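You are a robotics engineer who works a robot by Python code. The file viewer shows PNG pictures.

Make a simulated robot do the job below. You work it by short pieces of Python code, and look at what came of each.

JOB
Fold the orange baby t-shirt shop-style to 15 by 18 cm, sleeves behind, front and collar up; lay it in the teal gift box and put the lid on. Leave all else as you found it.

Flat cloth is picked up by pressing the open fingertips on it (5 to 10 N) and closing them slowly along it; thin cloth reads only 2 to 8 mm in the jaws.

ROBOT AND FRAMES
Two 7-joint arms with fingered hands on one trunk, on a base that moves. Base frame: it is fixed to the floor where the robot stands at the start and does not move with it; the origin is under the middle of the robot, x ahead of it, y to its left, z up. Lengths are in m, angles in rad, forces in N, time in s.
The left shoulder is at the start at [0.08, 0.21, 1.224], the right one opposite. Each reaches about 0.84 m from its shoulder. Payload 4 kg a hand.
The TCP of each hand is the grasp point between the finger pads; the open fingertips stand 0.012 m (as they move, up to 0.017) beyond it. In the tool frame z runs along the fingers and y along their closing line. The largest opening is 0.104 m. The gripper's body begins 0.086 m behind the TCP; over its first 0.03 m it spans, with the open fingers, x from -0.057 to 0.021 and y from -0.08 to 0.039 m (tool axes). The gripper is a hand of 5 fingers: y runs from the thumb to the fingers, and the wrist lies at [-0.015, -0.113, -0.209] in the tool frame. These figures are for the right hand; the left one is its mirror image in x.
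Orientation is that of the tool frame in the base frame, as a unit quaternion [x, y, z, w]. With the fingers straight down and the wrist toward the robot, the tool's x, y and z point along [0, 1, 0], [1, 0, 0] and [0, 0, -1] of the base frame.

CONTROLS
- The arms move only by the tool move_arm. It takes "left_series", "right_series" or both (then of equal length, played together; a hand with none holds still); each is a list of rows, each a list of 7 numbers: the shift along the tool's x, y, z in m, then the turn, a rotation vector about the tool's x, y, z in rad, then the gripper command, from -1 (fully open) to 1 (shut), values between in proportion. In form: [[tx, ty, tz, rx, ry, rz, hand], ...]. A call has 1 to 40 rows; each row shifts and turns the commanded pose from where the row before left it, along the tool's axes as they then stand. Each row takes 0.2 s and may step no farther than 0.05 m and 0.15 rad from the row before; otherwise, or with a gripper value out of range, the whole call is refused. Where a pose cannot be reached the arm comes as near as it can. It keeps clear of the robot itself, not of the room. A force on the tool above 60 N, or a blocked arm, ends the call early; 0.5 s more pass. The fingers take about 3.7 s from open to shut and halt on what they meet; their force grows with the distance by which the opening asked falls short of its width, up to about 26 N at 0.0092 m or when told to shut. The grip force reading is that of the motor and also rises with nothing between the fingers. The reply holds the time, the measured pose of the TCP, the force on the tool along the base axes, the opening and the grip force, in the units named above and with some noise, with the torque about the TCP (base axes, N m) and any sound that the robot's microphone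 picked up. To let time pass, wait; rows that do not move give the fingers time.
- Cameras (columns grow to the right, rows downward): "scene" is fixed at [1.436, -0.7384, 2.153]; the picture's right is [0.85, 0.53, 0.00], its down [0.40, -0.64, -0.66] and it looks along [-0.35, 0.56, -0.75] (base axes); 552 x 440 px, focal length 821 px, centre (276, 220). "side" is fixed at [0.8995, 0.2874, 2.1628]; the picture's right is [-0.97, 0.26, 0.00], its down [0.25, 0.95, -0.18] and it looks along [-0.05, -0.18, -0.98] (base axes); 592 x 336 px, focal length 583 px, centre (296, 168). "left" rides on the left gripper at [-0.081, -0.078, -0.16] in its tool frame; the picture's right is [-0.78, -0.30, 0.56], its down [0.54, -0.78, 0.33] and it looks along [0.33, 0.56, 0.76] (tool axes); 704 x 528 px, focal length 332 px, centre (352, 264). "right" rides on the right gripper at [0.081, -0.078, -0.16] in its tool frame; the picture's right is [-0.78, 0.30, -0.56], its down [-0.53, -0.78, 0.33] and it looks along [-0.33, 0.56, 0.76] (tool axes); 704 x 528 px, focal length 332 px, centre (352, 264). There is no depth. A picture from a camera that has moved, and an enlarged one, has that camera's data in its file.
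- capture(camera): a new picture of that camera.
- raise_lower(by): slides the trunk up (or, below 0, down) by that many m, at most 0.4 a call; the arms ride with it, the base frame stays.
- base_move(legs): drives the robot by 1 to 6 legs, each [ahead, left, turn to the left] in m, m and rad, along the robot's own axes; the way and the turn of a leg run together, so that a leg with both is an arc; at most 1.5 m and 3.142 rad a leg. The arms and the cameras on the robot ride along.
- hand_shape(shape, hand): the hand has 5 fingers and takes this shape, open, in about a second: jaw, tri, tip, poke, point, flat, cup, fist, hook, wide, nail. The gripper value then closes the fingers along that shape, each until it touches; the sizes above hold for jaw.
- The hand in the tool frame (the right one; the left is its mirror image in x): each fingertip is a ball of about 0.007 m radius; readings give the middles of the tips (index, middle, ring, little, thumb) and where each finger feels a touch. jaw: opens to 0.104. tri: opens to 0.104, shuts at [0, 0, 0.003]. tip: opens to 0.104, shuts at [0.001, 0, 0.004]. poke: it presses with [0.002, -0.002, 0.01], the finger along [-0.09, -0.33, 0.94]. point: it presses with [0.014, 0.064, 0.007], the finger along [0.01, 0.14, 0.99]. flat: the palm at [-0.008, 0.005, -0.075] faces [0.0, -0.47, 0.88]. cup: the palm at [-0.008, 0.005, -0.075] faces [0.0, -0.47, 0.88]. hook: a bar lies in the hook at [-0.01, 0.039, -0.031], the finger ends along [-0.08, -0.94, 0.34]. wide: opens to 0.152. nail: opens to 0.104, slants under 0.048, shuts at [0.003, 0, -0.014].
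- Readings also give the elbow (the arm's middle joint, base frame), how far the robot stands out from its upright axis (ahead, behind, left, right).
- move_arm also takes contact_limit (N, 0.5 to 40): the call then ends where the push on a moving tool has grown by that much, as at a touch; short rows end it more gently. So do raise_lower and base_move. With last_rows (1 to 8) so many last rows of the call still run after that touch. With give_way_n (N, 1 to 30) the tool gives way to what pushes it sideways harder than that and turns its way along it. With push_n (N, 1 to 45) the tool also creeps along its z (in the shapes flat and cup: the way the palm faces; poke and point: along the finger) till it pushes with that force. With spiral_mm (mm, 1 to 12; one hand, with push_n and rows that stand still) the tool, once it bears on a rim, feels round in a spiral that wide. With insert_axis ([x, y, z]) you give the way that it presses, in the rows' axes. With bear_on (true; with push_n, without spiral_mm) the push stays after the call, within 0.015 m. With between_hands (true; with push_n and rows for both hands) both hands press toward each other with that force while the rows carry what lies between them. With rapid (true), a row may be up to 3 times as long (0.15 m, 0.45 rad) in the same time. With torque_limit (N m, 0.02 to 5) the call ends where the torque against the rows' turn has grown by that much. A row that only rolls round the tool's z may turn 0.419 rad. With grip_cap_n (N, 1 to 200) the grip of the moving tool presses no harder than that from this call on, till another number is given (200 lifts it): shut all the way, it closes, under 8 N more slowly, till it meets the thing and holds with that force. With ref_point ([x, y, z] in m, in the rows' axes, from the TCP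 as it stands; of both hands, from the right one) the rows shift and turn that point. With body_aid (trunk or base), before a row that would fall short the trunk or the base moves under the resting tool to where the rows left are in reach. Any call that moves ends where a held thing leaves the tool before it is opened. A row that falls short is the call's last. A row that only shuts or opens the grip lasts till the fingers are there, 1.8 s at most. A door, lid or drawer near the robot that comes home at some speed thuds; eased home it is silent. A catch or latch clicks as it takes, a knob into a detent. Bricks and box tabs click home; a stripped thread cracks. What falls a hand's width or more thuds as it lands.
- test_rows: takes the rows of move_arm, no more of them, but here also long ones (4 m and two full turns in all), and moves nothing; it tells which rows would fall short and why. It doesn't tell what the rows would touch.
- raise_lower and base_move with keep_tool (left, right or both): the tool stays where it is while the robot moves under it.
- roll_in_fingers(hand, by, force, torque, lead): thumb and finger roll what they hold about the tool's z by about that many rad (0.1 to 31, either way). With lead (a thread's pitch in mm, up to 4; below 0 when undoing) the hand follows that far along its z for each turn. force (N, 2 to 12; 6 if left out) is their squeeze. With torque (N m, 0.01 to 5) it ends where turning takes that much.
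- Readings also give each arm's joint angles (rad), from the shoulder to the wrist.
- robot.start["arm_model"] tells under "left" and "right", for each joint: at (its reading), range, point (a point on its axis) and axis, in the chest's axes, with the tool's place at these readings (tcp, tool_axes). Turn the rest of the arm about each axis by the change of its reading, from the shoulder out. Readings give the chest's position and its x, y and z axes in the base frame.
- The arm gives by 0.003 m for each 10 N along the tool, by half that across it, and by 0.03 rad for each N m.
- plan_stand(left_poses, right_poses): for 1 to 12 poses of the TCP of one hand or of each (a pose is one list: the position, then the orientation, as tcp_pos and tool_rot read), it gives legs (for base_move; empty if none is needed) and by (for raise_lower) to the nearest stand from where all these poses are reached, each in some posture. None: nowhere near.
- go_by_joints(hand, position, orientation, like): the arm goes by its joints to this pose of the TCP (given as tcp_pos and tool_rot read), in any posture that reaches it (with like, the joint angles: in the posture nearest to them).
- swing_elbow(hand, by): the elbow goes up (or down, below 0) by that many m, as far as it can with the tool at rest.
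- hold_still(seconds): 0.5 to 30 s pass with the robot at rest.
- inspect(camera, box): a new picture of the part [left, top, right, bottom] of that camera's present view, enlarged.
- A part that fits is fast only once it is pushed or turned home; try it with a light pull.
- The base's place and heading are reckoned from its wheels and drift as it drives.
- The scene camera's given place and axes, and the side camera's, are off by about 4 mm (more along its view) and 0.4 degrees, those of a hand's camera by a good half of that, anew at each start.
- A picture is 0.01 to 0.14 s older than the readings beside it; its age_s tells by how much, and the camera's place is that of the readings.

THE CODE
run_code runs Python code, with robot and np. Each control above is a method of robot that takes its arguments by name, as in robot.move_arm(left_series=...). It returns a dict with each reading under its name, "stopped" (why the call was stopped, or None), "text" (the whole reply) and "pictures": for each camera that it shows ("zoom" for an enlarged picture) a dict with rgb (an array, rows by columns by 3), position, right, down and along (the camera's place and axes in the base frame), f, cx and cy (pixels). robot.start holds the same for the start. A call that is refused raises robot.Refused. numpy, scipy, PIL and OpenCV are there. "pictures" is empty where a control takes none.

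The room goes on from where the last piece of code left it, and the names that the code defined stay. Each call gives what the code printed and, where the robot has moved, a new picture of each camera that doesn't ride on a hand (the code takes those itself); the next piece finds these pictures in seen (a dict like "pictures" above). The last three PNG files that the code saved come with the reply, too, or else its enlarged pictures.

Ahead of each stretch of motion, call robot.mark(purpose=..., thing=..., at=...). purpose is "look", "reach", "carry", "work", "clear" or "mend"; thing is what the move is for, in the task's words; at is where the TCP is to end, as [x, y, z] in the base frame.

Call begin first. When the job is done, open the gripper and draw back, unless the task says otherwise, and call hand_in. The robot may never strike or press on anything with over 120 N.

Request:
begin()

```text
The code runs in /workdir/runs/start0.
time_s: 0.0
left_tcp_pos: [0.3819, 0.273, 0.9825]
left_tool_rot: [0.706, 0.708, -0.001, 0.0]
left_ft_force: [0.0, 0.0, 0.0]
left_ft_torque: [0.0, 0.0, 0.0]
left_grip_width: 0.1037
left_gripper_force: 0.0
left_shape: jaw
left_fingertips: [[-0.0069, 0.0579, 0.0038], [0.0112, 0.0593, 0.0036], [0.0292, 0.0598, 0.0001], [0.0434, 0.0574, -0.0191], [0.0, -0.0592, 0.0015]]
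left_joint angles: [1.464, 0.635, -1.25, 2.316, 0.637, -1.714, 0.295]
left_elbow: [0.079, 0.384, 0.978]
right_tcp_pos: [0.482, -0.1046, 1.0223]
right_tool_rot: [0.706, 0.708, -0.001, -0.001]
right_ft_force: [0.0, 0.0, 0.0]
right_ft_torque: [0.0, 0.0, 0.0]
right_grip_width: 0.1037
right_gripper_force: 0.0
right_shape: jaw
right_fingertips: [[0.0062, 0.0578, 0.0037], [-0.0103, 0.0597, 0.0042], [-0.0284, 0.0588, 0.0005], [-0.0422, 0.0579, -0.0197], [-0.0003, -0.0586, 0.0017]]
right_joint angles: [-1.033, 0.883, 0.934, 1.963, -0.707, -1.703, -0.344]
right_elbow: [0.181, -0.009, 1.024]
trunk travel left (down, up): [-0.599, 0.241]
robot x, y, heading: [-0.0032, -0.0017, 0.002]
stands out: [0.56, 0.27, 0.46, 0.3]
chest position: [0.0023, 0.0014, 1.2235]
chest axes: [[1.0, 0.0, -0.0019], [0.0, 1.0, -0.0011], [0.0019, 0.0011, 1.0]]
at 0 s; pictures: scene, side
```

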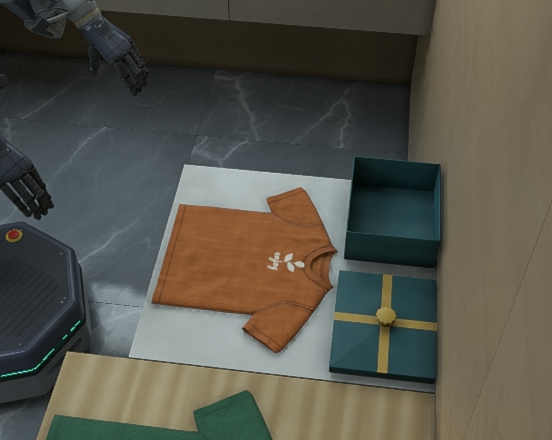

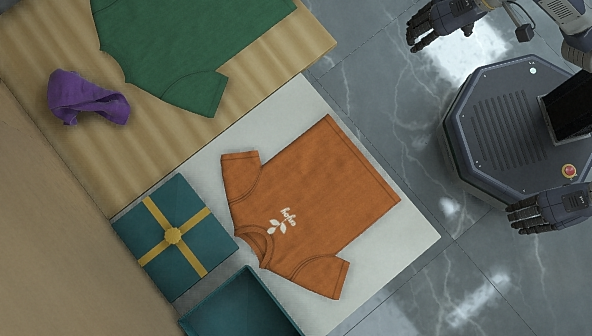

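```python
import numpy as np, cv2
from PIL import Image
S=robot.start
print(S.keys())
for k,v in S['pictures'].items():
    print(k,{a:(b if a!='rgb' else b.shape) for a,b in v.items()})
print(S['text'])
print(S['arm_model'])
r=robot.inspect(camera='scene',box=[120,130,460,400])
print(r['text'])
r2=robot.inspect(camera='side',box=[90,50,460,336])
print({a:(b if a!='rgb' else b.shape) for a,b in r['pictures']['zoom'].items()})
```

```text
dict_keys(['stopped', 'text', 'time_s', 'left_tcp_pos', 'left_tool_rot', 'left_ft_force', 'left_ft_torque', 'left_grip_width', 'left_gripper_force', 'left_shape', 'left_fingertips', 'left_joint angles', 'left_elbow', 'right_tcp_pos', 'right_tool_rot', 'right_ft_force', 'right_ft_torque', 'right_grip_width', 'right_gripper_force', 'right_shape', 'right_fingertips', 'right_joint angles', 'right_elbow', 'trunk travel left (down, up)', 'robot x, y, heading', 'stands out', 'chest position', 'chest axes', 'pictures', 'arm_model'])
scene {'position': array([ 1.436 , -0.7384,  2.153 ]), 'right': array([0.8471, 0.5314, 0.    ]), 'down': array([ 0.4008, -0.639 , -0.6565]), 'along': array([-0.3489,  0.5562, -0.7543]), 'f': 821.1, 'cx': 276.0, 'cy': 220.0, 'age_s': 0.026, 'rgb': (440, 552, 3)}
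right {'position': array([ 0.4046, -0.0234,  1.1814]), 'right': array([ 0.2965, -0.7762,  0.5564]), 'down': array([-0.7767, -0.535 , -0.3326]), 'along': array([ 0.5558, -0.3335, -0.7615]), 'f': 332.2, 'cx': 352.0, 'cy': 264.0, 'age_s': 0.028, 'rgb': (528, 704, 3)}
left {'position': array([0.3046, 0.1921, 1.1431]), 'right': array([-0.296 , -0.7765, -0.5562]), 'down': array([-0.7767,  0.5347, -0.333 ]), 'along': array([ 0.5559,  0.3334, -0.7614]), 'f': 332.2, 'cx': 352.0, 'cy': 264.0, 'age_s': 0.035, 'rgb': (528, 704, 3)}
side {'position': array([0.8995, 0.2874, 2.1628]), 'right': array([-0.9663,  0.2575,  0.    ]), 'down': array([ 0.2531,  0.9501, -0.1821]), 'along': array([-0.0469, -0.176 , -0.9833]), 'f': 583.2, 'cx': 296.0, 'cy': 168.0, 'age_s': 0.035, 'rgb': (336, 592, 3)}
time_s: 0.0
left_tcp_pos: [0.3819, 0.273, 0.9825]
left_tool_rot: [0.706, 0.708, -0.001, 0.0]
left_ft_force: [0.0, 0.0, 0.0]
left_ft_torque: [0.0, 0.0, 0.0]
left_grip_width: 0.1037
left_gripper_force: 0.0
left_shape: jaw
left_fingertips: [[-0.0069, 0.0579, 0.0038], [0.0112, 0.0593, 0.0036], [0.0292, 0.0598, 0.0001], [0.0434, 0.0574, -0.0191], [0.0, -0.0592, 0.0015]]
left_joint angles: [1.464, 0.635, -1.25, 2.316, 0.637, -1.714, 0.295]
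left_elbow: [0.079, 0.384, 0.978]
right_tcp_pos: [0.482, -0.1046, 1.0223]
right_tool_rot: [0.706, 0.708, -0.001, -0.001]
right_ft_force: [0.0, 0.0, 0.0]
right_ft_torque: [0.0, 0.0, 0.0]
right_grip_width: 0.1037
right_gripper_force: 0.0
right_shape: jaw
right_fingertips: [[0.0062, 0.0578, 0.0037], [-0.0103, 0.0597, 0.0042], [-0.0284, 0.0588, 0.0005], [-0.0422, 0.0579, -0.0197], [-0.0003, -0.0586, 0.0017]]
right_joint angles: [-1.033, 0.883, 0.934, 1.963, -0.707, -1.703, -0.344]
right_elbow: [0.181, -0.009, 1.024]
trunk travel left (down, up): [-0.599, 0.241]
robot x, y, heading: [-0.0032, -0.0017, 0.002]
stands out: [0.56, 0.27, 0.46, 0.3]
chest position: [0.0023, 0.0014, 1.2235]
chest axes: [[1.0, 0.0, -0.0019], [0.0, 1.0, -0.0011], [0.0019, 0.0011, 1.0]]
{'left': {'at': [1.4652, 0.63443, -1.24966, 2.3164, 0.63722, -1.71356, 0.29548], 'range': [[-1.8675, 1.8675], [-1.15192, 2.16421], [-2.56563, 2.56563], [0.03491, 2.56563], [-2.86234, 2.86234], [-2.00713, 2.00713], [-3.00197, 3.00197]], 'point': [[0.0776, 0.2085, 0.0705], [0.0777, 0.2086, 0.0005], [0.0835, 0.2618, -0.0719], [0.0775, 0.3827, -0.2447], [0.1277, 0.3443, -0.1697], [0.2642, 0.2854, -0.03], [0.3064, 0.2855, -0.0858]], 'axis': [[-0.0019, -0.0011, 1.0], [0.9944, -0.1054, 0.0017], [-0.064, -0.5904, 0.8046], [0.2344, -0.7926, -0.5629], [-0.6692, 0.2885, -0.6848], [-0.2311, -0.9567, -0.1771], [-0.6039, -0.0017, 0.7971]], 'slides': [False, False, False, False, False, False, False], 'tcp': [0.3782, 0.2708, -0.2389], 'tool_axes': [[-0.0011, 1.0, 0.0013], [1.0, 0.0011, 0.0026], [0.0026, 0.0013, -1.0]]}, 'right': {'at': [-1.03271, 0.88261, 0.93358, 1.96315, -0.70773, -1.70431, -0.34435], 'range': [[-1.8675, 1.8675], [-1.15192, 2.16421], [-2.56563, 2.56563], [0.03491, 2.56563], [-2.86234, 2.86234], [-2.00713, 2.00713], [-3.00197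, 3.00197]], 'point': [[0.0776, -0.2115, 0.07], [0.0777, -0.2114, 0.0], [0.1135, -0.1516, -0.057], [0.1792, -0.0104, -0.1993], [0.2288, -0.0542, -0.127], [0.3643, -0.1226, 0.0094], [0.4065, -0.1224, -0.0464]], 'axis': [[0.0019, 0.0011, -1.0], [0.8587, -0.5125, 0.001], [0.397, 0.6639, -0.6337], [0.2504, -0.7426, -0.6212], [0.664, -0.3352, 0.6684], [-0.2677, -0.9412, -0.206], [0.6036, 0.0029, -0.7973]], 'slides': [False, False, False, False, False, False, False], 'tcp': [0.4782, -0.1069, -0.1996], 'tool_axes': [[-0.0015, 1.0, 0.0024], [1.0, 0.0015, 0.0022], [0.0022, 0.0024, -1.0]]}}
1.62 times; it has an f, cx and cy of its own
{'position': array([ 1.436 , -0.7384,  2.153 ]), 'right': array([0.8471, 0.5314, 0.    ]), 'down': array([ 0.4008, -0.639 , -0.6565]), 'along': array([-0.3489,  0.5562, -0.7543]), 'f': 1333.0, 'cx': 253.3, 'cy': 146.9, 'age_s': 0.026, 'rgb': (440, 552, 3)}
at 0 s; pictures: 002_zoom.png, 003_zoom.png
```

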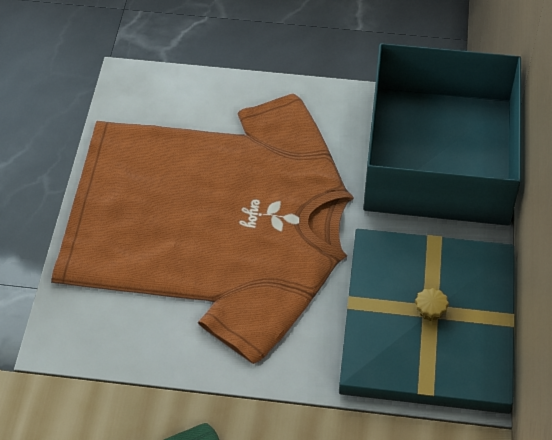

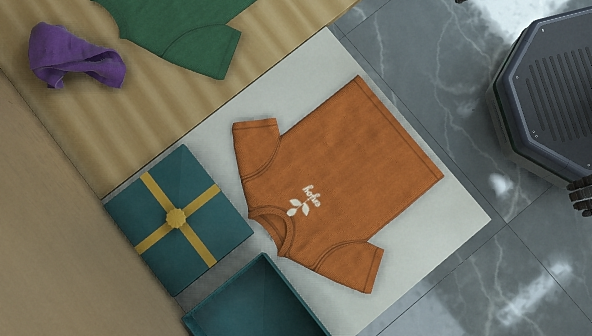

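```python
def ray(c,u,v):
    d=c['along']+c['right']*(u-c['cx'])/c['f']+c['down']*(v-c['cy'])/c['f']
    return np.array(c['position']),d/np.linalg.norm(d)
def tri(*obs):
    A=np.zeros((3,3));b=np.zeros(3);rs=[]
    for c,u,v in obs:
        p,d=ray(c,u,v);M=np.eye(3)-np.outer(d,d);A+=M;b+=M@p;rs.append((p,M))
    X=np.linalg.solve(A,b)
    return X,[round(float(np.linalg.norm(M@(X-p))),4) for p,M in rs]
def onz(c,u,v,z):
    p,d=ray(c,u,v);return p+d*(z-p[2])/d[2]
def proj(c,X):
    q=np.array(X)-c['position'];w=q@c['along']
    return np.array([c['cx']+c['f']*(q@c['right'])/w,c['cy']+c['f']*(q@c['down'])/w])
np.set_printoptions(precision=4,suppress=True)
za=r['pictures']['zoom'];zb=r2['pictures']['zoom']
pairs={'hemL':((97,122),(444,176)),'hemR':((52,283),(358,75)),'tabL':((104,57),(491,222)),'tabR':((15,369),(327,27)),
'slvR_low':((198,322),(276,118)),'slvR_up':((257,363),(233,123)),'slvL_low':((238,113),(384,250)),'slvL_up':((298,94),(371,294)),
'lidc1':((356,229),(254,232)),'lidc2':((340,388),(184,144)),'bow':((432,302),(176,218)),'boxc':((370,165),(263,253)),'lidc3':((513,402),(104,203)),'armR':((213,301),(280,135)),'armL':((246,134),(367,242))}
for k,(a,b) in pairs.items(): print(k,tri((za,*a),(zb,*b)))
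for n in ['left','right']:
    Image.fromarray(S['pictures'][n]['rgb']).save(n+'0.png')
```

```text
hemL (array([0.6138, 0.1795, 0.8082]), [0.0038, 0.0038])
hemR (array([ 0.7247, -0.0648,  0.8077]), [0.0027, 0.0027])
tabL (array([0.5473, 0.2894, 0.8034]), [0.0062, 0.0062])
tabR (array([ 0.7593, -0.1825,  0.8012]), [0.0019, 0.0019])
slvR_low (array([ 0.9094, -0.0194,  0.8123]), [0.0022, 0.0022])
slvR_up (array([ 0.9974, -0.0308,  0.8118]), [0.0001, 0.0001])
slvL_low (array([0.7705, 0.289 , 0.8165]), [0.003, 0.003])
slvL_up (array([0.8189, 0.3636, 0.8147]), [0.0012, 0.0012])
lidc1 (array([1.006 , 0.1919, 0.8287]), [0.0017, 0.0017])
lidc2 (array([ 1.0997, -0.0128,  0.8212]), [0.0014, 0.0014])
bow (array([1.1416, 0.1295, 0.8508]), [0.0017, 0.0017])
boxc (array([0.9943, 0.2383, 0.8988]), [0.001, 0.001])
lidc3 (array([1.2749, 0.065 , 0.8368]), [0.001, 0.001])
armR (array([0.9091, 0.0159, 0.8124]), [0.0034, 0.0034])
armL (array([0.798 , 0.2657, 0.8123]), [0.0029, 0.0029])
at 0 s; pictures: left0.png, right0.png
```

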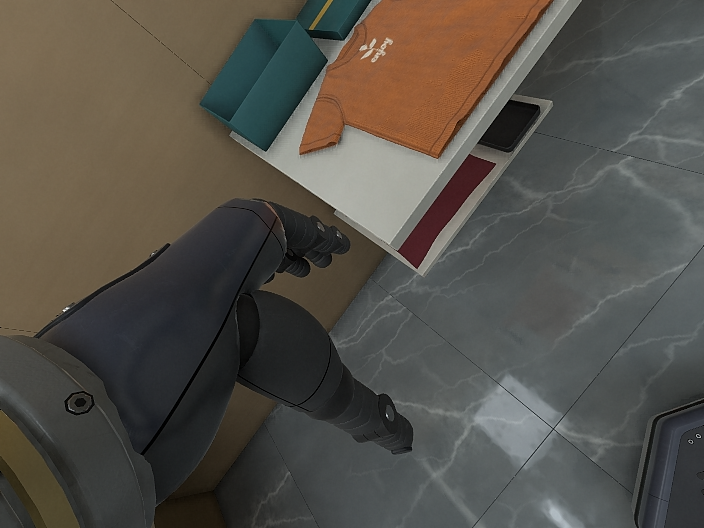

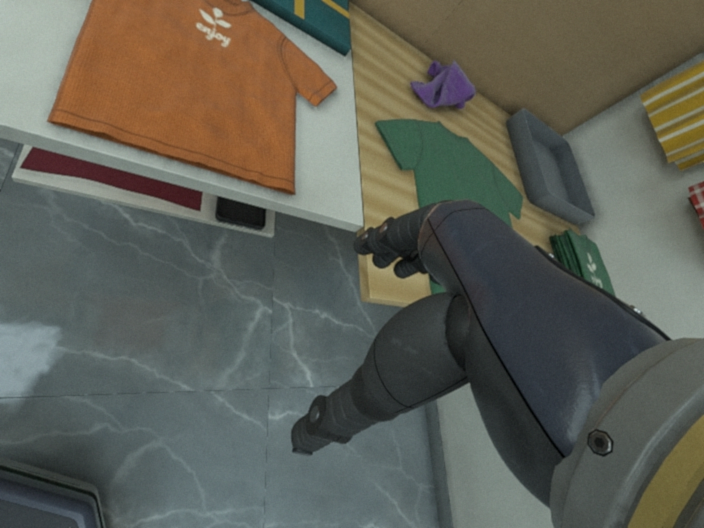

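```python
Z={}
def zoom(name,cam,box,scale=2):
    r=robot.inspect(camera=cam,box=box);c=r['pictures']['zoom'];Z[name]=c
    im=Image.fromarray(c['rgb']);im=im.resize((im.width*scale,im.height*scale),Image.LANCZOS);im.save(name+'.png');return c
zoom('a1','scene',[230,175,350,365])
zoom('a2','scene',[320,145,460,395])
zoom('a3','left',[180,0,400,170],1)
```

```text
at 0 s; pictures: a1.png, a2.png, a3.png
```

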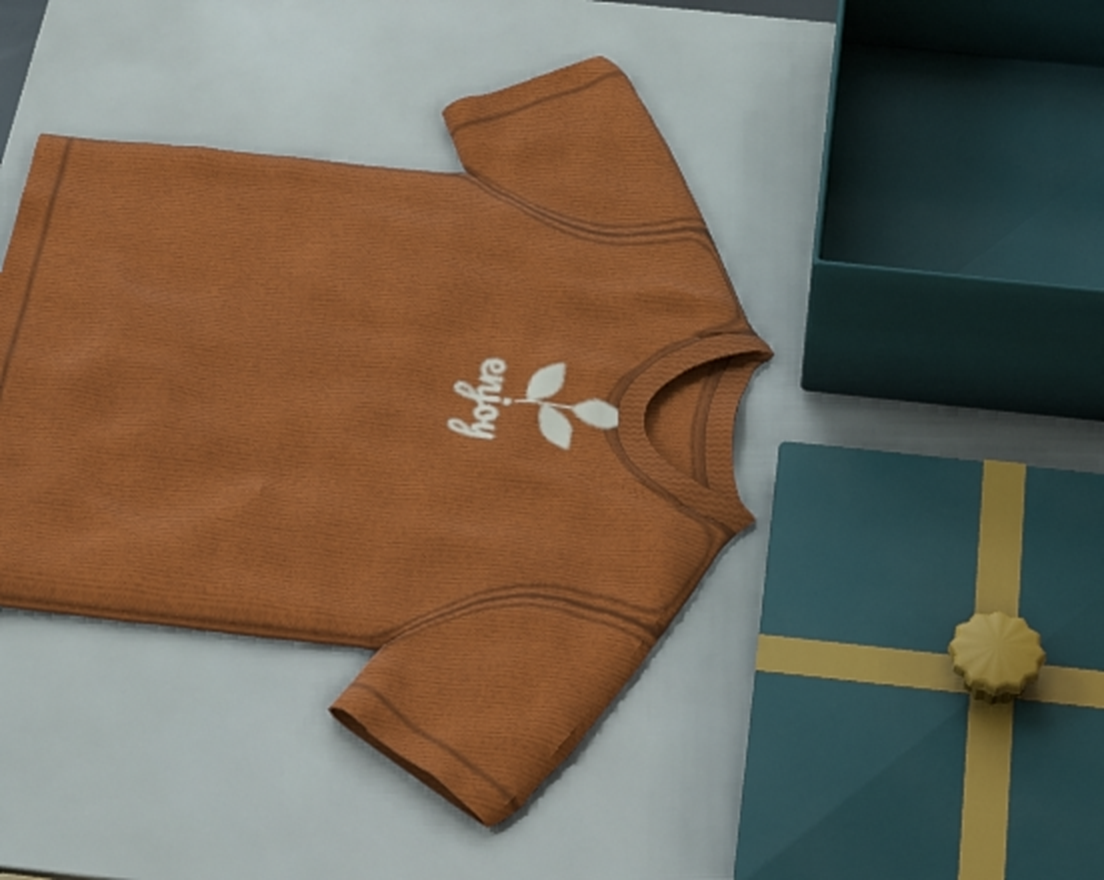

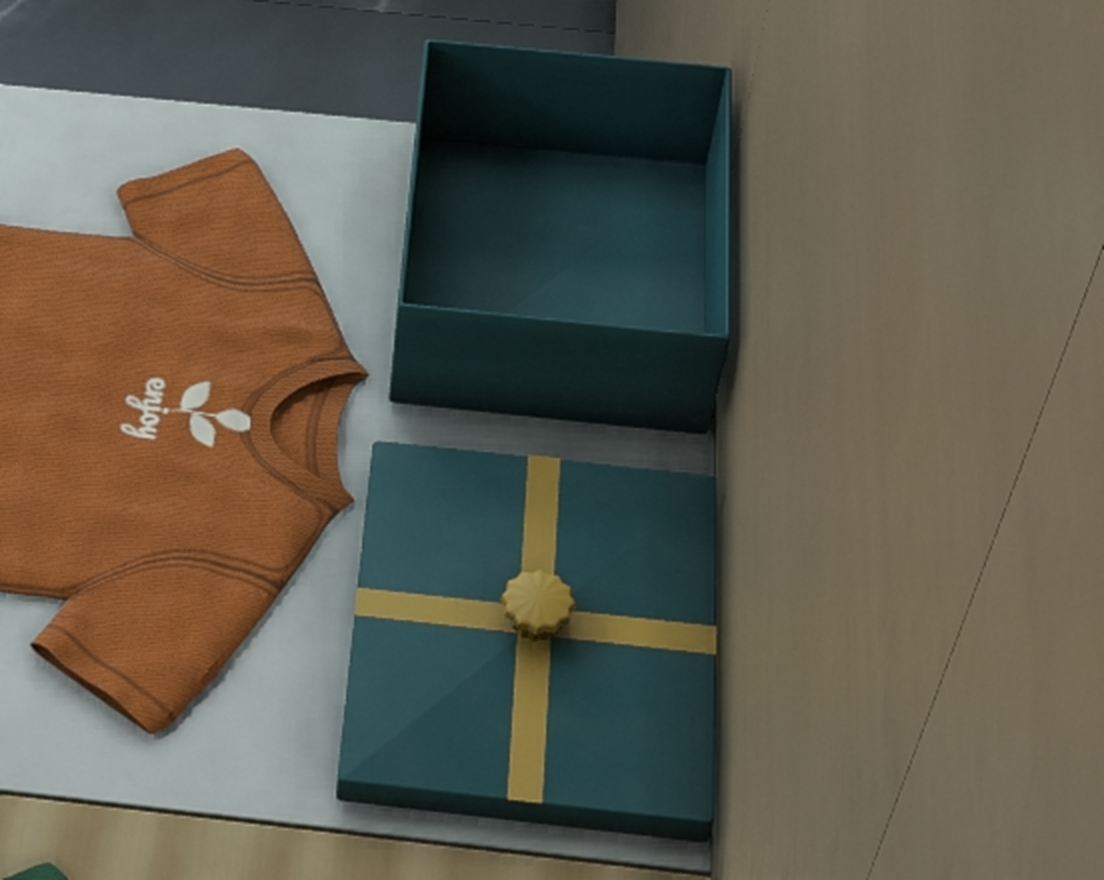

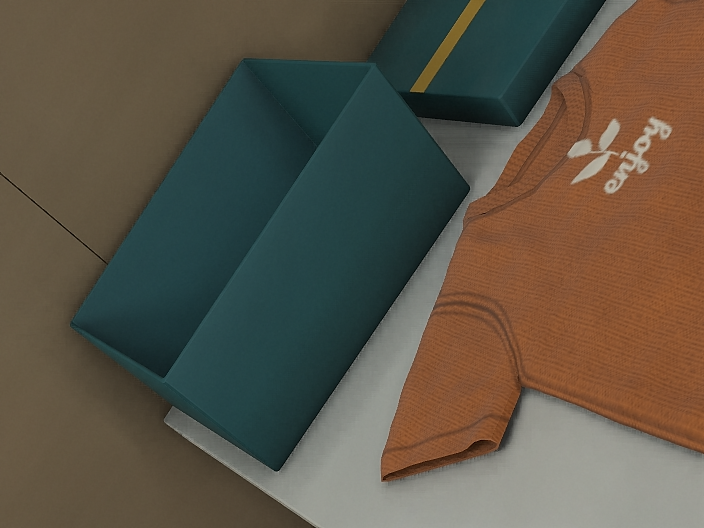

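```python
zoom('b1','side',[100,140,320,336])
zoom('b2','right',[30,0,400,260],1)
zoom('b3','left',[280,0,600,290],1)
```

```text
at 0 s; pictures: b1.png, b2.png, b3.png
```

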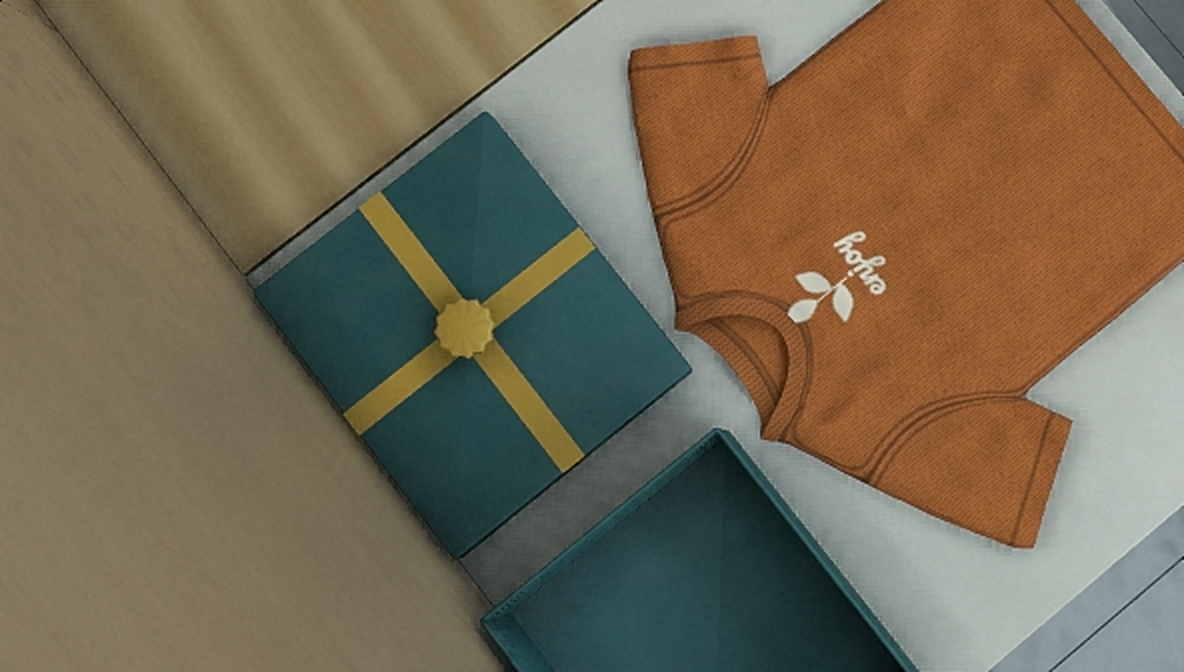

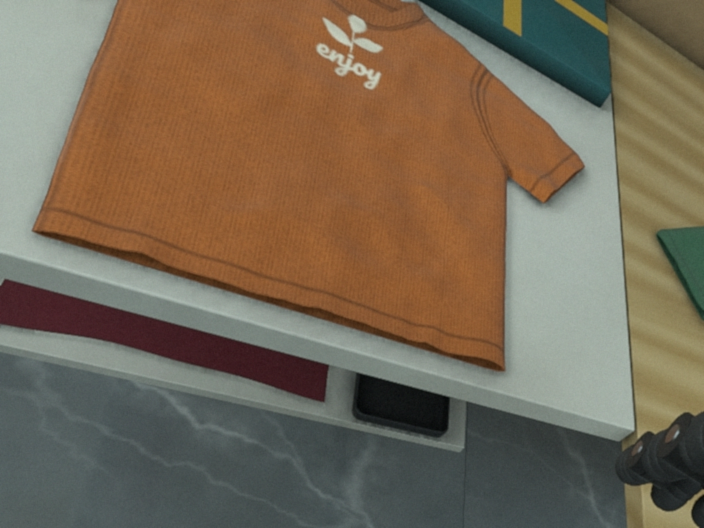

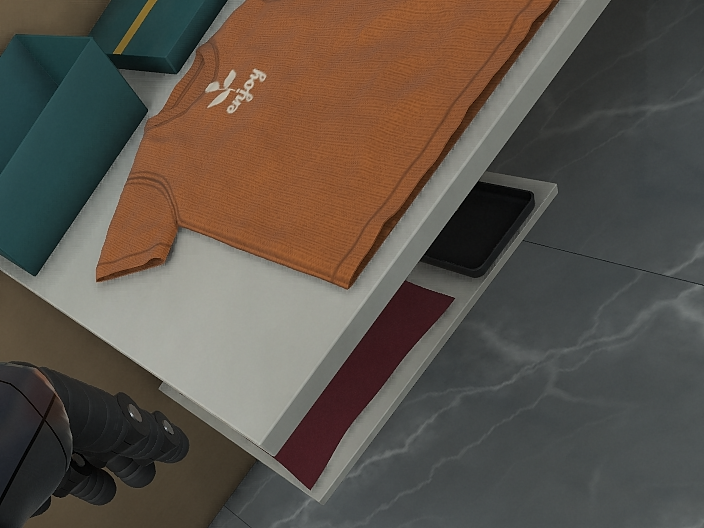

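```python
from scipy.spatial.transform import Rotation as Rot
from scipy.optimize import least_squares
Z['za']=za;Z['zb']=zb
Z['L0']=S['pictures']['left'];Z['R0']=S['pictures']['right']
camof={'za':'scene','zb':'side','a1':'scene','a2':'scene','a3':'left','b1':'side','b2':'right','b3':'left','L0':'left','R0':'right'}
sc={'a1':2,'a2':2,'b1':2}
obs={
'hemL':[('a1',40,134),('zb',444,176),('b2',33,231),('b3',349,289)],
'hemR':[('za',52,283),('zb',358,75),('b2',505,370)],
'tabL':[('za',104,57),('zb',491,222),('b3',259,444)],
'tabR':[('zb',327,27),('b2',634,430)],
'slvR_low':[('a1',330,710),('b1',757,36),('b2',543,203)],
'slvR_up':[('a1',491,827),('b1',631,50),('b2',584,166)],
'slvL_low':[('a1',443,108),('b1',1072,421),('a3',499,446)],
'slvL_up':[('a1',604,57),('b1',1033,547),('a3',382,480)],
'armL':[('a1',466,174),('b1',1027,393),('a3',523,387)],
'armR':[('a1',379,649),('b1',768,89),('b2',509,179)],
'colL':[('a1',773,354),('b1',762,438),('a3',470,203)],
'colR':[('a1',755,521),('b1',676,328),('a3',555,84)],
'leaf':[('a1',567,449),('b1',796,275),('a3',616,119),('b2',383,49)],
'leaf2':[('a1',564,364),('b1',849,321),('a3',571,184),('b2',323,17)],
'lid_nl':[('a2',373,443),('b1',692,371),('a3',502,98)],
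'lid_nr':[('a2',339,780),('b1',486,111)],
'lid_fr':[('a2',712,820),('b1',254,290)],
'lid_fl':[('a2',716,477),('b1',457,559)],
'bow':[('a2',538,598),('b1',465,328)],
'box_nr':[('a2',399,304),('b1',722,429),('a3',373,63)],
'box_fr':[('a2',727,336),('b1',481,621),('a3',244,58)],
'box_nl':[('a2',426,41),('a3',165,383)],
'box_fl':[('a2',731,67),('a3',70,323)],
'boxb_nr':[('a2',390,400),('a3',470,188)],
'shL':[('a1',708,232),('b1',869,482)],
'shR':[('a1',658,636),('b1',658,219),('b2',482,67)],
}
cams=['scene','side','left','right']
def corr(c,p):
    R=Rot.from_rotvec(p[3:]).as_matrix();d=dict(c)
    d['position']=c['position']+p[:3]
    for k in ['right','down','along']: d[k]=R@c[k]
    return d
names=list(obs)
def px(n,u,v): s=sc.get(n,1);return (u+.5)/s-.0,(v+.5)/s-.0
X0=np.array([tri(*[(Z[n],*px(n,u,v)) for n,u,v in obs[k]])[0] for k in names])
def res(x):
    P=x[:24].reshape(4,6);X=x[24:].reshape(-1,3);o=[]
    for i,k in enumerate(names):
        for n,u,v in obs[k]:
            c=corr(Z[n],P[cams.index(camof[n])]);dist=np.linalg.norm(X[i]-c['position'])
            o+=list((proj(c,X[i])-px(n,u,v))*dist/c['f']/0.001)
    for j in range(4):
        s=1 if j<2 else .55
        o+=list(P[j,:3]/(.003*s))+list(P[j,3:]/(.005*s))
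    return np.array(o)
sol=least_squares(res,np.r_[np.zeros(24),X0.ravel()],loss='soft_l1')
CP=dict(zip(cams,sol.x[:24].reshape(4,6)));PT=dict(zip(names,sol.x[24:].reshape(-1,3)))
print(CP,np.sqrt(np.mean(sol.fun**2)))
e=PT['tabL']-PT['tabR'];th=np.arctan2(-e[0],e[1]);print('theta',np.degrees(th))
U=np.array([np.cos(th),np.sin(th),0]);V=np.array([-np.sin(th),np.cos(th),0]);O=(PT['tabL']+PT['tabR'])/2;O[2]=0
for k in names: q=PT[k]-O;print(k,PT[k],np.array([q@U,q@V,q[2]]))
print(O)
```

```text
{'scene': array([-0.0011,  0.0007, -0.0013, -0.0031,  0.    , -0.0023]), 'side': array([ 0.0004, -0.0007,  0.0026, -0.002 ,  0.0028,  0.0029]), 'left': array([ 0.0003,  0.0005, -0.0001,  0.001 ,  0.0008,  0.0025]), 'right': array([-0.0001, -0.0005, -0.0001, -0.0009, -0.0012, -0.0015])} 0.8607529913686813
theta 24.19708521736612
hemL [0.6109 0.1778 0.8046] [0.015  0.1337 0.8046]
hemR [ 0.7238 -0.0679  0.8054] [ 0.0172 -0.1367  0.8054]
tabL [0.5462 0.2852 0.8009] [-0.      0.2582  0.8009]
tabR [ 0.7579 -0.1858  0.8015] [ 0.     -0.2582  0.8015]
slvR_low [ 0.9081 -0.0226  0.8063] [ 0.204  -0.1709  0.8063]
slvR_up [ 0.9954 -0.0347  0.8056] [ 0.2786 -0.2177  0.8056]
slvL_low [0.7671 0.2884 0.8079] [0.2028 0.1706 0.8079]
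slvL_up [0.8146 0.3602 0.8073] [0.2755 0.2167 0.8073]
armL [0.7944 0.2628 0.8052] [0.2172 0.136  0.8052]
armR [0.9093 0.0135 0.8022] [ 0.2199 -0.1385  0.8022]
colL [0.9728 0.2418 0.8081] [0.3713 0.0437 0.8081]
colR [1.0108 0.159  0.8042] [ 0.3721 -0.0473  0.8042]
leaf [0.9227 0.1457 0.8085] [ 0.2863 -0.0234  0.8085]
leaf2 [0.8974 0.1846 0.8127] [0.2791 0.0225 0.8127]
lid_nl [1.0055 0.1894 0.8231] [ 0.3797 -0.0174  0.8231]
lid_nr [ 1.0992 -0.0156  0.8232] [ 0.3811 -0.2429  0.8232]
lid_fr [1.2759 0.0645 0.8258] [ 0.5751 -0.2422  0.8258]
lid_fl [1.1835 0.2706 0.8229] [ 0.5753 -0.0163  0.8229]
bow [1.1409 0.1275 0.8463] [ 0.4778 -0.1294  0.8463]
box_nr [0.9916 0.2355 0.8935] [0.3859 0.0304 0.8935]
box_fr [1.1615 0.3114 0.893 ] [0.5719 0.0299 0.893 ]
box_nl [0.9038 0.4313 0.8914] [0.3861 0.2449 0.8914]
box_fl [1.0738 0.5077 0.8931] [0.5725 0.2449 0.8931]
boxb_nr [0.9925 0.2352 0.8041] [0.3866 0.0297 0.8041]
shL [0.9106 0.2916 0.8052] [0.335  0.1146 0.8052]
shR [1.0051 0.0857 0.8054] [ 0.3368 -0.1119  0.8054]
[0.652  0.0497 0.    ]
at 0 s; pictures: none, as the robot has not moved
```

```python
def C(c,name): return corr(c,CP[name])
def ZC(n): return C(Z[n],camof[n])
def T(X): q=np.array(X)-O; return np.array([q@U,q@V,q[2]])
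def W(u,v=None,z=None):
    if v is None: u,v,z=u
    return O+U*u+V*v+np.array([0,0,z])
def tr(*o): 
    X,e=tri(*[(ZC(n),*px(n,u,v)) for n,u,v in o]);return T(X),e
print('low shelf',tr(('b3',557,184),('b2',463,447)))
print('low shelf L',tr(('L0',425,274),('R0',12,178)))
Z['s0']=S['pictures']['scene'];camof['s0']='scene';Z['d0']=S['pictures']['side'];camof['d0']='side'
print('wood corner',tr(('s0',68,352),('d0',337,43),('R0',362,298)))
print('estop',tr(('s0',14,236),('d0',569,171)), W(tr(('s0',14,236),('d0',569,171))[0]))
print('green sleeve',tr(('s0',247,391),('d0',213,118),('R0',375,123)))
print('robot origin in table frame',T([0,0,0]))
import shutil,importlib.util,os
print(shutil.which('gcc'),shutil.which('cc'),importlib.util.find_spec('numba'),os.cpu_count())
zoom('c1','side',[380,0,592,260]);zoom('c2','scene',[0,0,240,440])
Image.fromarray(robot.inspect(camera='right',box=[480,60,704,320])['pictures']['zoom']['rgb']).save('c3.png')
```

```text
low shelf (array([ 0.1594, -0.2564,  0.4052]), [0.0002, 0.0002])
low shelf L (array([0.1451, 0.252 , 0.4211]), [0.0015, 0.0015])
wood corner (array([-0.1197, -0.2607,  0.7908]), [0.0012, 0.0047, 0.0043])
estop (array([-0.6071,  0.4203,  0.2519]), [0.0015, 0.0015]) [-0.074   0.1843  0.2519]
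green sleeve (array([ 0.2371, -0.3032,  0.8041]), [0.0013, 0.0018, 0.0008])
robot origin in table frame [-0.6151  0.2219  0.    ]
None None None 2
at 0 s; pictures: c1.png, c2.png, c3.png
```

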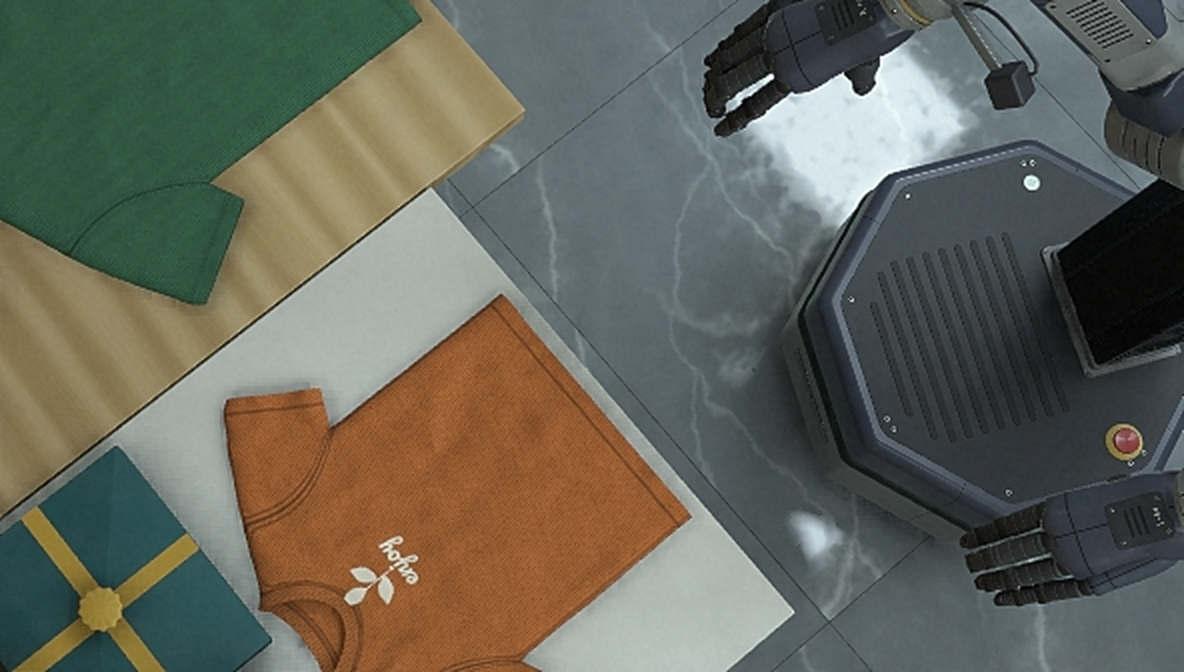

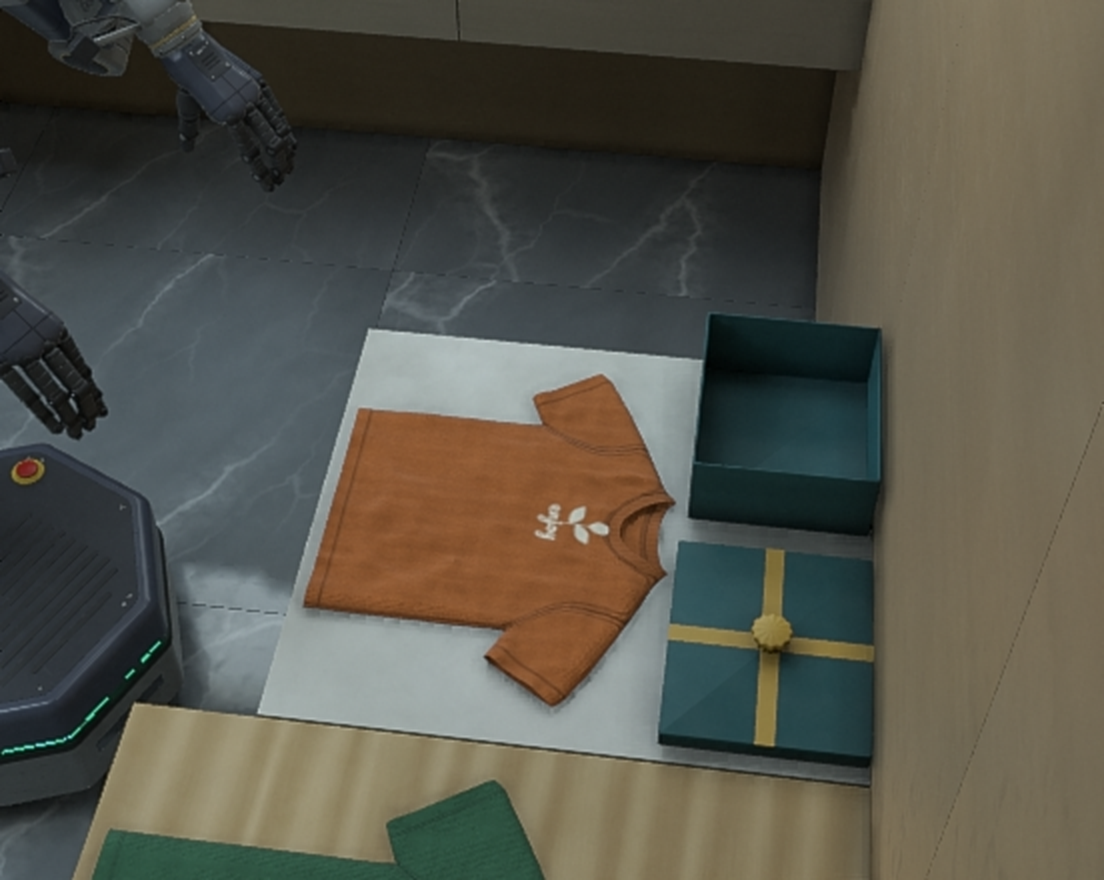

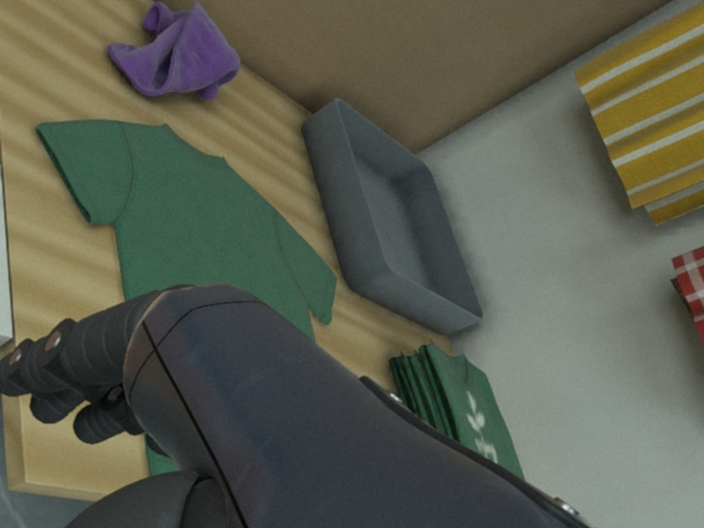

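```python
AM=S['arm_model']
def fk(side,q,full=False):
    m=AM[side];R=np.eye(3);t=np.zeros(3);pts=[];axs=[]
    for i in range(7):
        a=np.array(m['axis'][i]);a=a/np.linalg.norm(a);p=np.array(m['point'][i])
        pts.append(R@p+t);axs.append(R@a)
        Ri=Rot.from_rotvec(a*(q[i]-m['at'][i])).as_matrix()
        t=R@(p-Ri@p)+t;R=R@Ri
    P=R@np.array(m['tcp'])+t;Q=R@np.array(m['tool_axes']).T
    return (P,Q,np.array(pts),np.array(axs)) if full else (P,Q)
def ik(side,P,Q,q0,it=60):
    q=np.array(q0,float);lo,hi=np.array(AM[side]['range']).T
    for _ in range(it):
        p,R,pts,axs=fk(side,q,True)
        e=np.r_[P-p,0.3*Rot.from_matrix(Q@R.T).as_rotvec()]
        if np.linalg.norm(e)<2e-4:break
        J=np.vstack([np.cross(axs,p-pts).T,0.3*axs.T])
        w=np.clip(np.minimum(q-lo,hi-q)/0.4,0.05,1)
        Jw=J*w;dq=w*(Jw.T@np.linalg.solve(Jw@Jw.T+1e-4*np.eye(6),e))
        dq*=min(1,0.3/np.abs(dq).max());q=np.clip(q+dq,lo+.02,hi-.02)
    return q,np.linalg.norm(e),float(np.minimum(q-lo,hi-q).min()),pts[3]
R0=np.array([[0,1,0],[1,0,0],[0,0,-1.]]).T
def ori(yaw=0,pitch=0,roll=0):
    # in table frame. yaw about vertical; pitch>0: fingers point forward; roll>0: fingers point to the hand's left
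    return Rot.from_euler('z',yaw,degrees=True).as_matrix()@Rot.from_euler('y',-pitch,degrees=True).as_matrix()@Rot.from_euler('x',roll,degrees=True).as_matrix()@R0
poses=[('left',(0.03,0.12,0.81),(0,0,0)),('left',(0.03,0.12,0.81),(-45,0,0)),('left',(0.0,0.125,1.18),(0,50,0)),('left',(0.32,0.125,0.82),(0,0,0)),
('left',(0.1,0.2,0.81),(-75,0,0)),('left',(0.1,-0.06,0.82),(-75,0,0)),('right',(0.32,0.13,0.81),(60,0,0)),('right',(0.32,0.13,0.81),(90,0,0)),('right',(0.32,0.02,0.81),(90,0,0)),
('left',(0.32,0.05,0.81),(-40,0,-15)),('left',(0.0,0.05,0.83),(-40,0,-15)),('right',(0.0,0.0,0.81),(0,45,0)),('right',(0.0,0.0,0.81),(0,70,0)),
('right',(0.48,0.07,1.1),(80,0,0)),('right',(0.48,0.19,0.83),(90,0,0)),('right',(0.478,-0.13,0.84),(0,0,0)),('right',(0.478,0.137,0.95),(0,0,0)),('right',(0.478,0.137,0.95),(30,15,0))]
for ub,zc in [(-0.30,1.2235),(-0.36,1.2235),(-0.30,1.12),(-0.36,1.12)]:
    print(ub,zc)
    for s,p,o in poses:
        q,e,mg,el=ik(s,np.array(p)-np.array([ub+0.005,0,zc]),ori(*o),AM[s]['at'])
        print('  ',s,p,o,'err %.3f margin %.2f'%(e,mg),np.round(q,2),np.round(el+[ub,0,zc],2))
```

```text
0.81) (90, 0, 0) err 0.002 margin 0.02 [-0.23  1.2   0.74  0.05 -0.04 -1.19 -1.62] [ 0.04 -0.14  1.1 ]
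   left (0.32, 0.05, 0.81) (-40, 0, -15) err 0.000 margin 0.74 [ 0.3   0.93 -1.04  0.77  1.3  -0.92 -0.46] [-0.    0.29  1.04]
   left (0.0, 0.05, 0.83) (-40, 0, -15) err 0.000 margin 0.02 [ 1.85  0.51 -2.38  2.1   0.63 -1.07 -0.02] [-0.28  0.36  0.97]
   right (0.0, 0.0, 0.81) (0, 45, 0) err 0.000 margin 0.09 [-1.78 -0.27  0.1   1.56 -1.38 -1.63  1.86] [-0.2  -0.31  0.94]
   right (0.0, 0.0, 0.81) (0, 70, 0) err 0.000 margin 0.12 [-1.75 -0.14  0.06  1.1  -1.75 -1.83  2.14] [-0.21 -0.27  0.93]
   right (0.48, 0.07, 1.1) (80, 0, 0) err 0.097 margin 0.02 [-0.24  1.68  0.79  0.05 -0.2  -1.23 -1.19] [ 0.07 -0.13  1.24]
   right (0.48, 0.19, 0.83) (90, 0, 0) err 0.164 margin 0.02 [-0.4   1.31  0.76  0.05 -0.07 -0.82 -1.46] [ 0.04 -0.09  1.13]
   right (0.478, -0.13, 0.84) (0, 0, 0) err 0.011 margin 0.02 [-0.13  1.26  0.77  0.05 -0.86 -0.64  0.16] [ 0.05 -0.16  1.12]
   right (0.478, 0.137, 0.95) (0, 0, 0) err 0.066 margin 0.02 [-0.52  1.44  0.63  0.05 -1.02 -0.81  0.68] [ 0.03 -0.05  1.17]
   right (0.478, 0.137, 0.95) (30, 15, 0) err 0.024 margin 0.02 [-0.44  1.38  0.7   0.05 -0.52 -0.49 -0.22] [ 0.04 -0.08  1.15]
-0.36 1.2235
   left (0.03, 0.12, 0.81) (0, 0, 0) err 0.000 margin 0.11 [ 1.76  0.33 -2.34  2.   -0.15 -1.24  0.68] [-0.32  0.32  0.95]
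   left (0.03, 0.12, 0.81) (-45, 0, 0) err 0.000 margin 0.05 [ 1.82  0.29 -2.02  1.91  0.58 -1.21 -0.53] [-0.32  0.3   0.94]
   left (0.0, 0.125, 1.18) (0, 50, 0) err 0.058 margin 0.02 [ 0.04  0.62 -1.14  2.55 -0.88 -1.99  0.47] [-0.12  0.23  0.97]
   left (0.32, 0.125, 0.82) (0, 0, 0) err 0.000 margin 0.84 [ 0.27  0.94 -1.07  0.88  0.44 -0.93  0.6 ] [-0.06  0.29  1.04]
   left (0.1, 0.2, 0.81) (-75, 0, 0) err 0.000 margin 0.73 [ 1.1   0.76 -1.41  1.42  1.33 -1.27 -1.15] [-0.21  0.4   1.  ]
   left (0.1, -0.06, 0.82) (-75, 0, 0) err 0.000 margin 0.99 [ 0.34  0.76 -1.3   1.37  1.02 -1.02 -0.49] [-0.1  0.3  1. ]
   right (0.32, 0.13, 0.81) (60, 0, 0) err 0.033 margin 0.02 [-0.42  1.22  0.77  0.05 -0.21 -0.73 -0.96] [-0.04 -0.09  1.11]
   right (0.32, 0.13, 0.81) (90, 0, 0) err 0.073 margin 0.02 [-0.37  1.24  0.75  0.05 -0.05 -0.98 -1.5 ] [-0.03 -0.1   1.11]
   right (0.32, 0.02, 0.81) (90, 0, 0) err 0.048 margin 0.02 [-0.21  1.23  0.75  0.05 -0.05 -1.12 -1.64] [-0.01 -0.14  1.11]
   left (0.32, 0.05, 0.81) (-40, 0, -15) err 0.000 margin 0.11 [-0.    1.15 -0.85  0.14  1.51 -0.91 -0.84] [-0.01  0.22  1.09]
   left (0.0, 0.05, 0.83) (-40, 0, -15) err 0.000 margin 0.11 [ 1.75  0.23 -2.05  1.94  0.63 -1.28 -0.26] [-0.31  0.28  0.93]
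   right (0.0, 0.0, 0.81) (0, 45, 0) err 0.000 margin 0.10 [-1.76 -0.26  0.31  1.55 -1.39 -1.41  1.82] [-0.27 -0.31  0.94]
   right (0.0, 0.0, 0.81) (0, 70, 0) err 0.000 margin 0.13 [-1.74 -0.14  0.29  1.1  -1.85 -1.62  2.19] [-0.28 -0.27  0.93]
   right (0.48, 0.07, 1.1) (80, 0, 0) err 0.145 margin 0.02 [-0.22  1.67  0.8   0.05 -0.19 -1.13 -1.22] [ 0.01 -0.13  1.24]
   right (0.48, 0.19, 0.83) (90, 0, 0) err 0.212 margin 0.02 [-0.36  1.32  0.76  0.05 -0.06 -0.76 -1.49] [-0.02 -0.1   1.14]
   right (0.478, -0.13, 0.84) (0, 0, 0) err 0.065 margin 0.02 [-0.11  1.27  0.73  0.05 -0.84 -0.56  0.17] [-0.   -0.17  1.12]
   right (0.478, 0.137, 0.95) (0, 0, 0) err 0.114 margin 0.02 [-0.47  1.45  0.6   0.05 -1.   -0.71  0.67] [-0.02 -0.07  1.17]
   right (0.478, 0.137, 0.95) (30, 15, 0) err 0.077 margin 0.02 [-0.4   1.39  0.72  0.05 -0.51 -0.41 -0.27] [-0.02 -0.09  1.16]
-0.3 1.12
   left (0.03, 0.12, 0.81) (0, 0, 0) err 0.000 margin 0.18 [ 1.6   0.36 -2.26  2.39 -0.15 -1.67  0.71] [-0.24  0.33  0.84]
   left (0.03, 0.12, 0.81) (-45, 0, 0) err 0.000 margin 0.11 [ 1.76  0.39 -1.94  2.31  0.64 -1.51 -0.29] [-0.26  0.32  0.85]
   left (0.0, 0.125, 1.18) (0, 50, 0) err 0.040 margin 0.02 [ 1.01  2.14 -0.17  2.55  1.55 -1.99  1.7 ] [-0.08  0.43  1.27]
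   left (0.32, 0.125, 0.82) (0, 0, 0) err 0.000 margin 0.69 [ 0.45  0.95 -1.08  1.37  0.44 -1.32  0.66] [-0.02  0.33  0.94]
   left (0.1, 0.2, 0.81) (-75, 0, 0) err 0.000 margin 0.49 [ 1.28  0.8  -1.35  1.82  1.36 -1.51 -0.91] [-0.18  0.42  0.91]
   left (0.1, -0.06, 0.82) (-75, 0, 0) err 0.000 margin 0.70 [ 0.38  0.81 -1.24  1.76  0.95 -1.31 -0.2 ] [-0.03  0.31  0.91]
   right (0.32, 0.13, 0.81) (60, 0, 0) err 0.000 margin 0.61 [-0.68  1.15  0.78  0.65 -0.21 -1.2  -0.89] [-0.02 -0.03  0.98]
   right (0.32, 0.13, 0.81) (90, 0, 0) err 0.006 margin 0.02 [-0.41  1.38  0.73  0.05 -0.09 -1.22 -1.36] [ 0.04 -0.08  1.05]
   right (0.32, 0.02, 0.81) (90, 0, 0) err 0.000 margin 0.44 [-0.38  1.21  0.76  0.48 -0.06 -1.54 -1.52] [ 0.03 -0.1   1.  ]
   left (0.32, 0.05, 0.81) (-40, 0, -15) err 0.000 margin 0.88 [ 0.36  1.04 -0.99  1.    1.22 -1.13 -0.25] [0.01 0.31 0.96]
   left (0.0, 0.05, 0.83) (-40, 0, -15) err 0.000 margin 0.24 [ 1.61  0.26 -1.92  2.33  0.63 -1.59  0.01] [-0.24  0.29  0.83]
   right (0.0, 0.0, 0.81) (0, 45, 0) err 0.000 margin 0.08 [-1.79 -0.28  0.12  1.92 -1.4  -1.68  1.52] [-0.2  -0.31  0.84]
   right (0.0, 0.0, 0.81) (0, 70, 0) err 0.000 margin 0.10 [-1.77 -0.26  0.07  1.56 -1.81 -1.76  1.8 ] [-0.2  -0.31  0.84]
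   right (0.48, 0.07, 1.1) (80, 0, 0) err 0.112 margin 0.02 [-0.24  1.83  0.81  0.05 -0.22 -1.32 -1.11] [ 0.06 -0.13  1.18]
   right (0.48, 0.19, 0.83) (90, 0, 0) err 0.146 margin 0.02 [-0.39  1.44  0.76  0.05 -0.11 -0.96 -1.37] [ 0.05 -0.09  1.07]
   right (0.478, -0.13, 0.84) (0, 0, 0) err 0.000 margin 0.23 [-0.21  1.36  0.8   0.26 -0.79 -0.9   0.03] [ 0.06 -0.14  1.04]
   right (0.478, 0.137, 0.95) (0, 0, 0) err 0.062 margin 0.02 [-0.52  1.6   0.63  0.05 -0.98 -0.95  0.61] [ 0.03 -0.05  1.11]
   right (0.478, 0.137, 0.95) (30, 15, 0) err 0.015 margin 0.02 [-0.44  1.55  0.69  0.05 -0.55 -0.66 -0.18] [ 0.04 -0.07  1.1 ]
-0.36 1.12
   left (0.03, 0.12, 0.81) (0, 0, 0) err 0.000 margin 0.34 [ 1.11  0.34 -1.64  2.22 -0.02 -1.65  0.63] [-0.25  0.31  0.84]
   left (0.03, 0.12, 0.81) (-45, 0, 0) err 0.000 margin 0.45 [ 1.25  0.53 -1.51  2.12  0.74 -1.44 -0.19] [-0.25  0.36  0.86]
   left (0.0, 0.125, 1.18) (0, 50, 0) err 0.003 margin 0.02 [ 0.83  2.13 -0.66  2.55  1.11 -1.96  1.67] [-0.11  0.41  1.27]
   left (0.32, 0.125, 0.82) (0, 0, 0) err 0.000 margin 0.82 [ 0.31  1.07 -1.02  1.06  0.52 -1.18  0.58] [-0.04  0.3   0.97]
   left (0.1, 0.2, 0.81) (-75, 0, 0) err 0.000 margin 0.55 [ 1.06  0.89 -1.25  1.59  1.4  -1.46 -0.94] [-0.19  0.42  0.93]
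   left (0.1, -0.06, 0.82) (-75, 0, 0) err 0.000 margin 0.79 [ 0.32  0.94 -1.21  1.53  1.1  -1.22 -0.32] [-0.06  0.3   0.94]
   right (0.32, 0.13, 0.81) (60, 0, 0) err 0.010 margin 0.02 [-0.42  1.38  0.75  0.05 -0.27 -0.92 -0.85] [-0.02 -0.08  1.05]
   right (0.32, 0.13, 0.81) (90, 0, 0) err 0.052 margin 0.02 [-0.37  1.4   0.74  0.05 -0.09 -1.14 -1.39] [-0.01 -0.09  1.05]
   right (0.32, 0.02, 0.81) (90, 0, 0) err 0.027 margin 0.02 [-0.21  1.39  0.75  0.05 -0.09 -1.29 -1.53] [ 0.   -0.14  1.05]
   left (0.32, 0.05, 0.81) (-40, 0, -15) err 0.000 margin 0.52 [ 0.16  1.19 -0.89  0.55  1.33 -1.08 -0.48] [-0.01  0.27  1.  ]
   left (0.0, 0.05, 0.83) (-40, 0, -15) err 0.000 margin 0.43 [ 1.04  0.45 -1.39  2.14  0.78 -1.5   0.1 ] [-0.23  0.33  0.85]
   right (0.0, 0.0, 0.81) (0, 45, 0) err 0.000 margin 0.09 [-1.78 -0.28  0.35  1.9  -1.33 -1.46  1.48] [-0.27 -0.31  0.84]
   right (0.0, 0.0, 0.81) (0, 70, 0) err 0.000 margin 0.11 [-1.76 -0.27  0.28  1.56 -1.81 -1.55  1.86] [-0.27 -0.31  0.84]
   right (0.48, 0.07, 1.1) (80, 0, 0) err 0.158 margin 0.02 [-0.22  1.81  0.81  0.05 -0.21 -1.21 -1.14] [ 0.   -0.13  1.18]
   right (0.48, 0.19, 0.83) (90, 0, 0) err 0.193 margin 0.02 [-0.36  1.45  0.77  0.05 -0.11 -0.88 -1.4 ] [-0.01 -0.09  1.07]
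   right (0.478, -0.13, 0.84) (0, 0, 0) err 0.045 margin 0.02 [-0.11  1.43  0.74  0.05 -0.82 -0.74  0.14] [ 0.01 -0.16  1.06]
   right (0.478, 0.137, 0.95) (0, 0, 0) err 0.108 margin 0.02 [-0.47  1.59  0.61  0.05 -0.96 -0.85  0.6 ] [-0.02 -0.06  1.11]
   right (0.478, 0.137, 0.95) (30, 15, 0) err 0.067 margin 0.02 [-0.4   1.54  0.7   0.05 -0.53 -0.57 -0.22] [-0.01 -0.08  1.1 ]
at 0 s; pictures: none, as the robot has not moved
```

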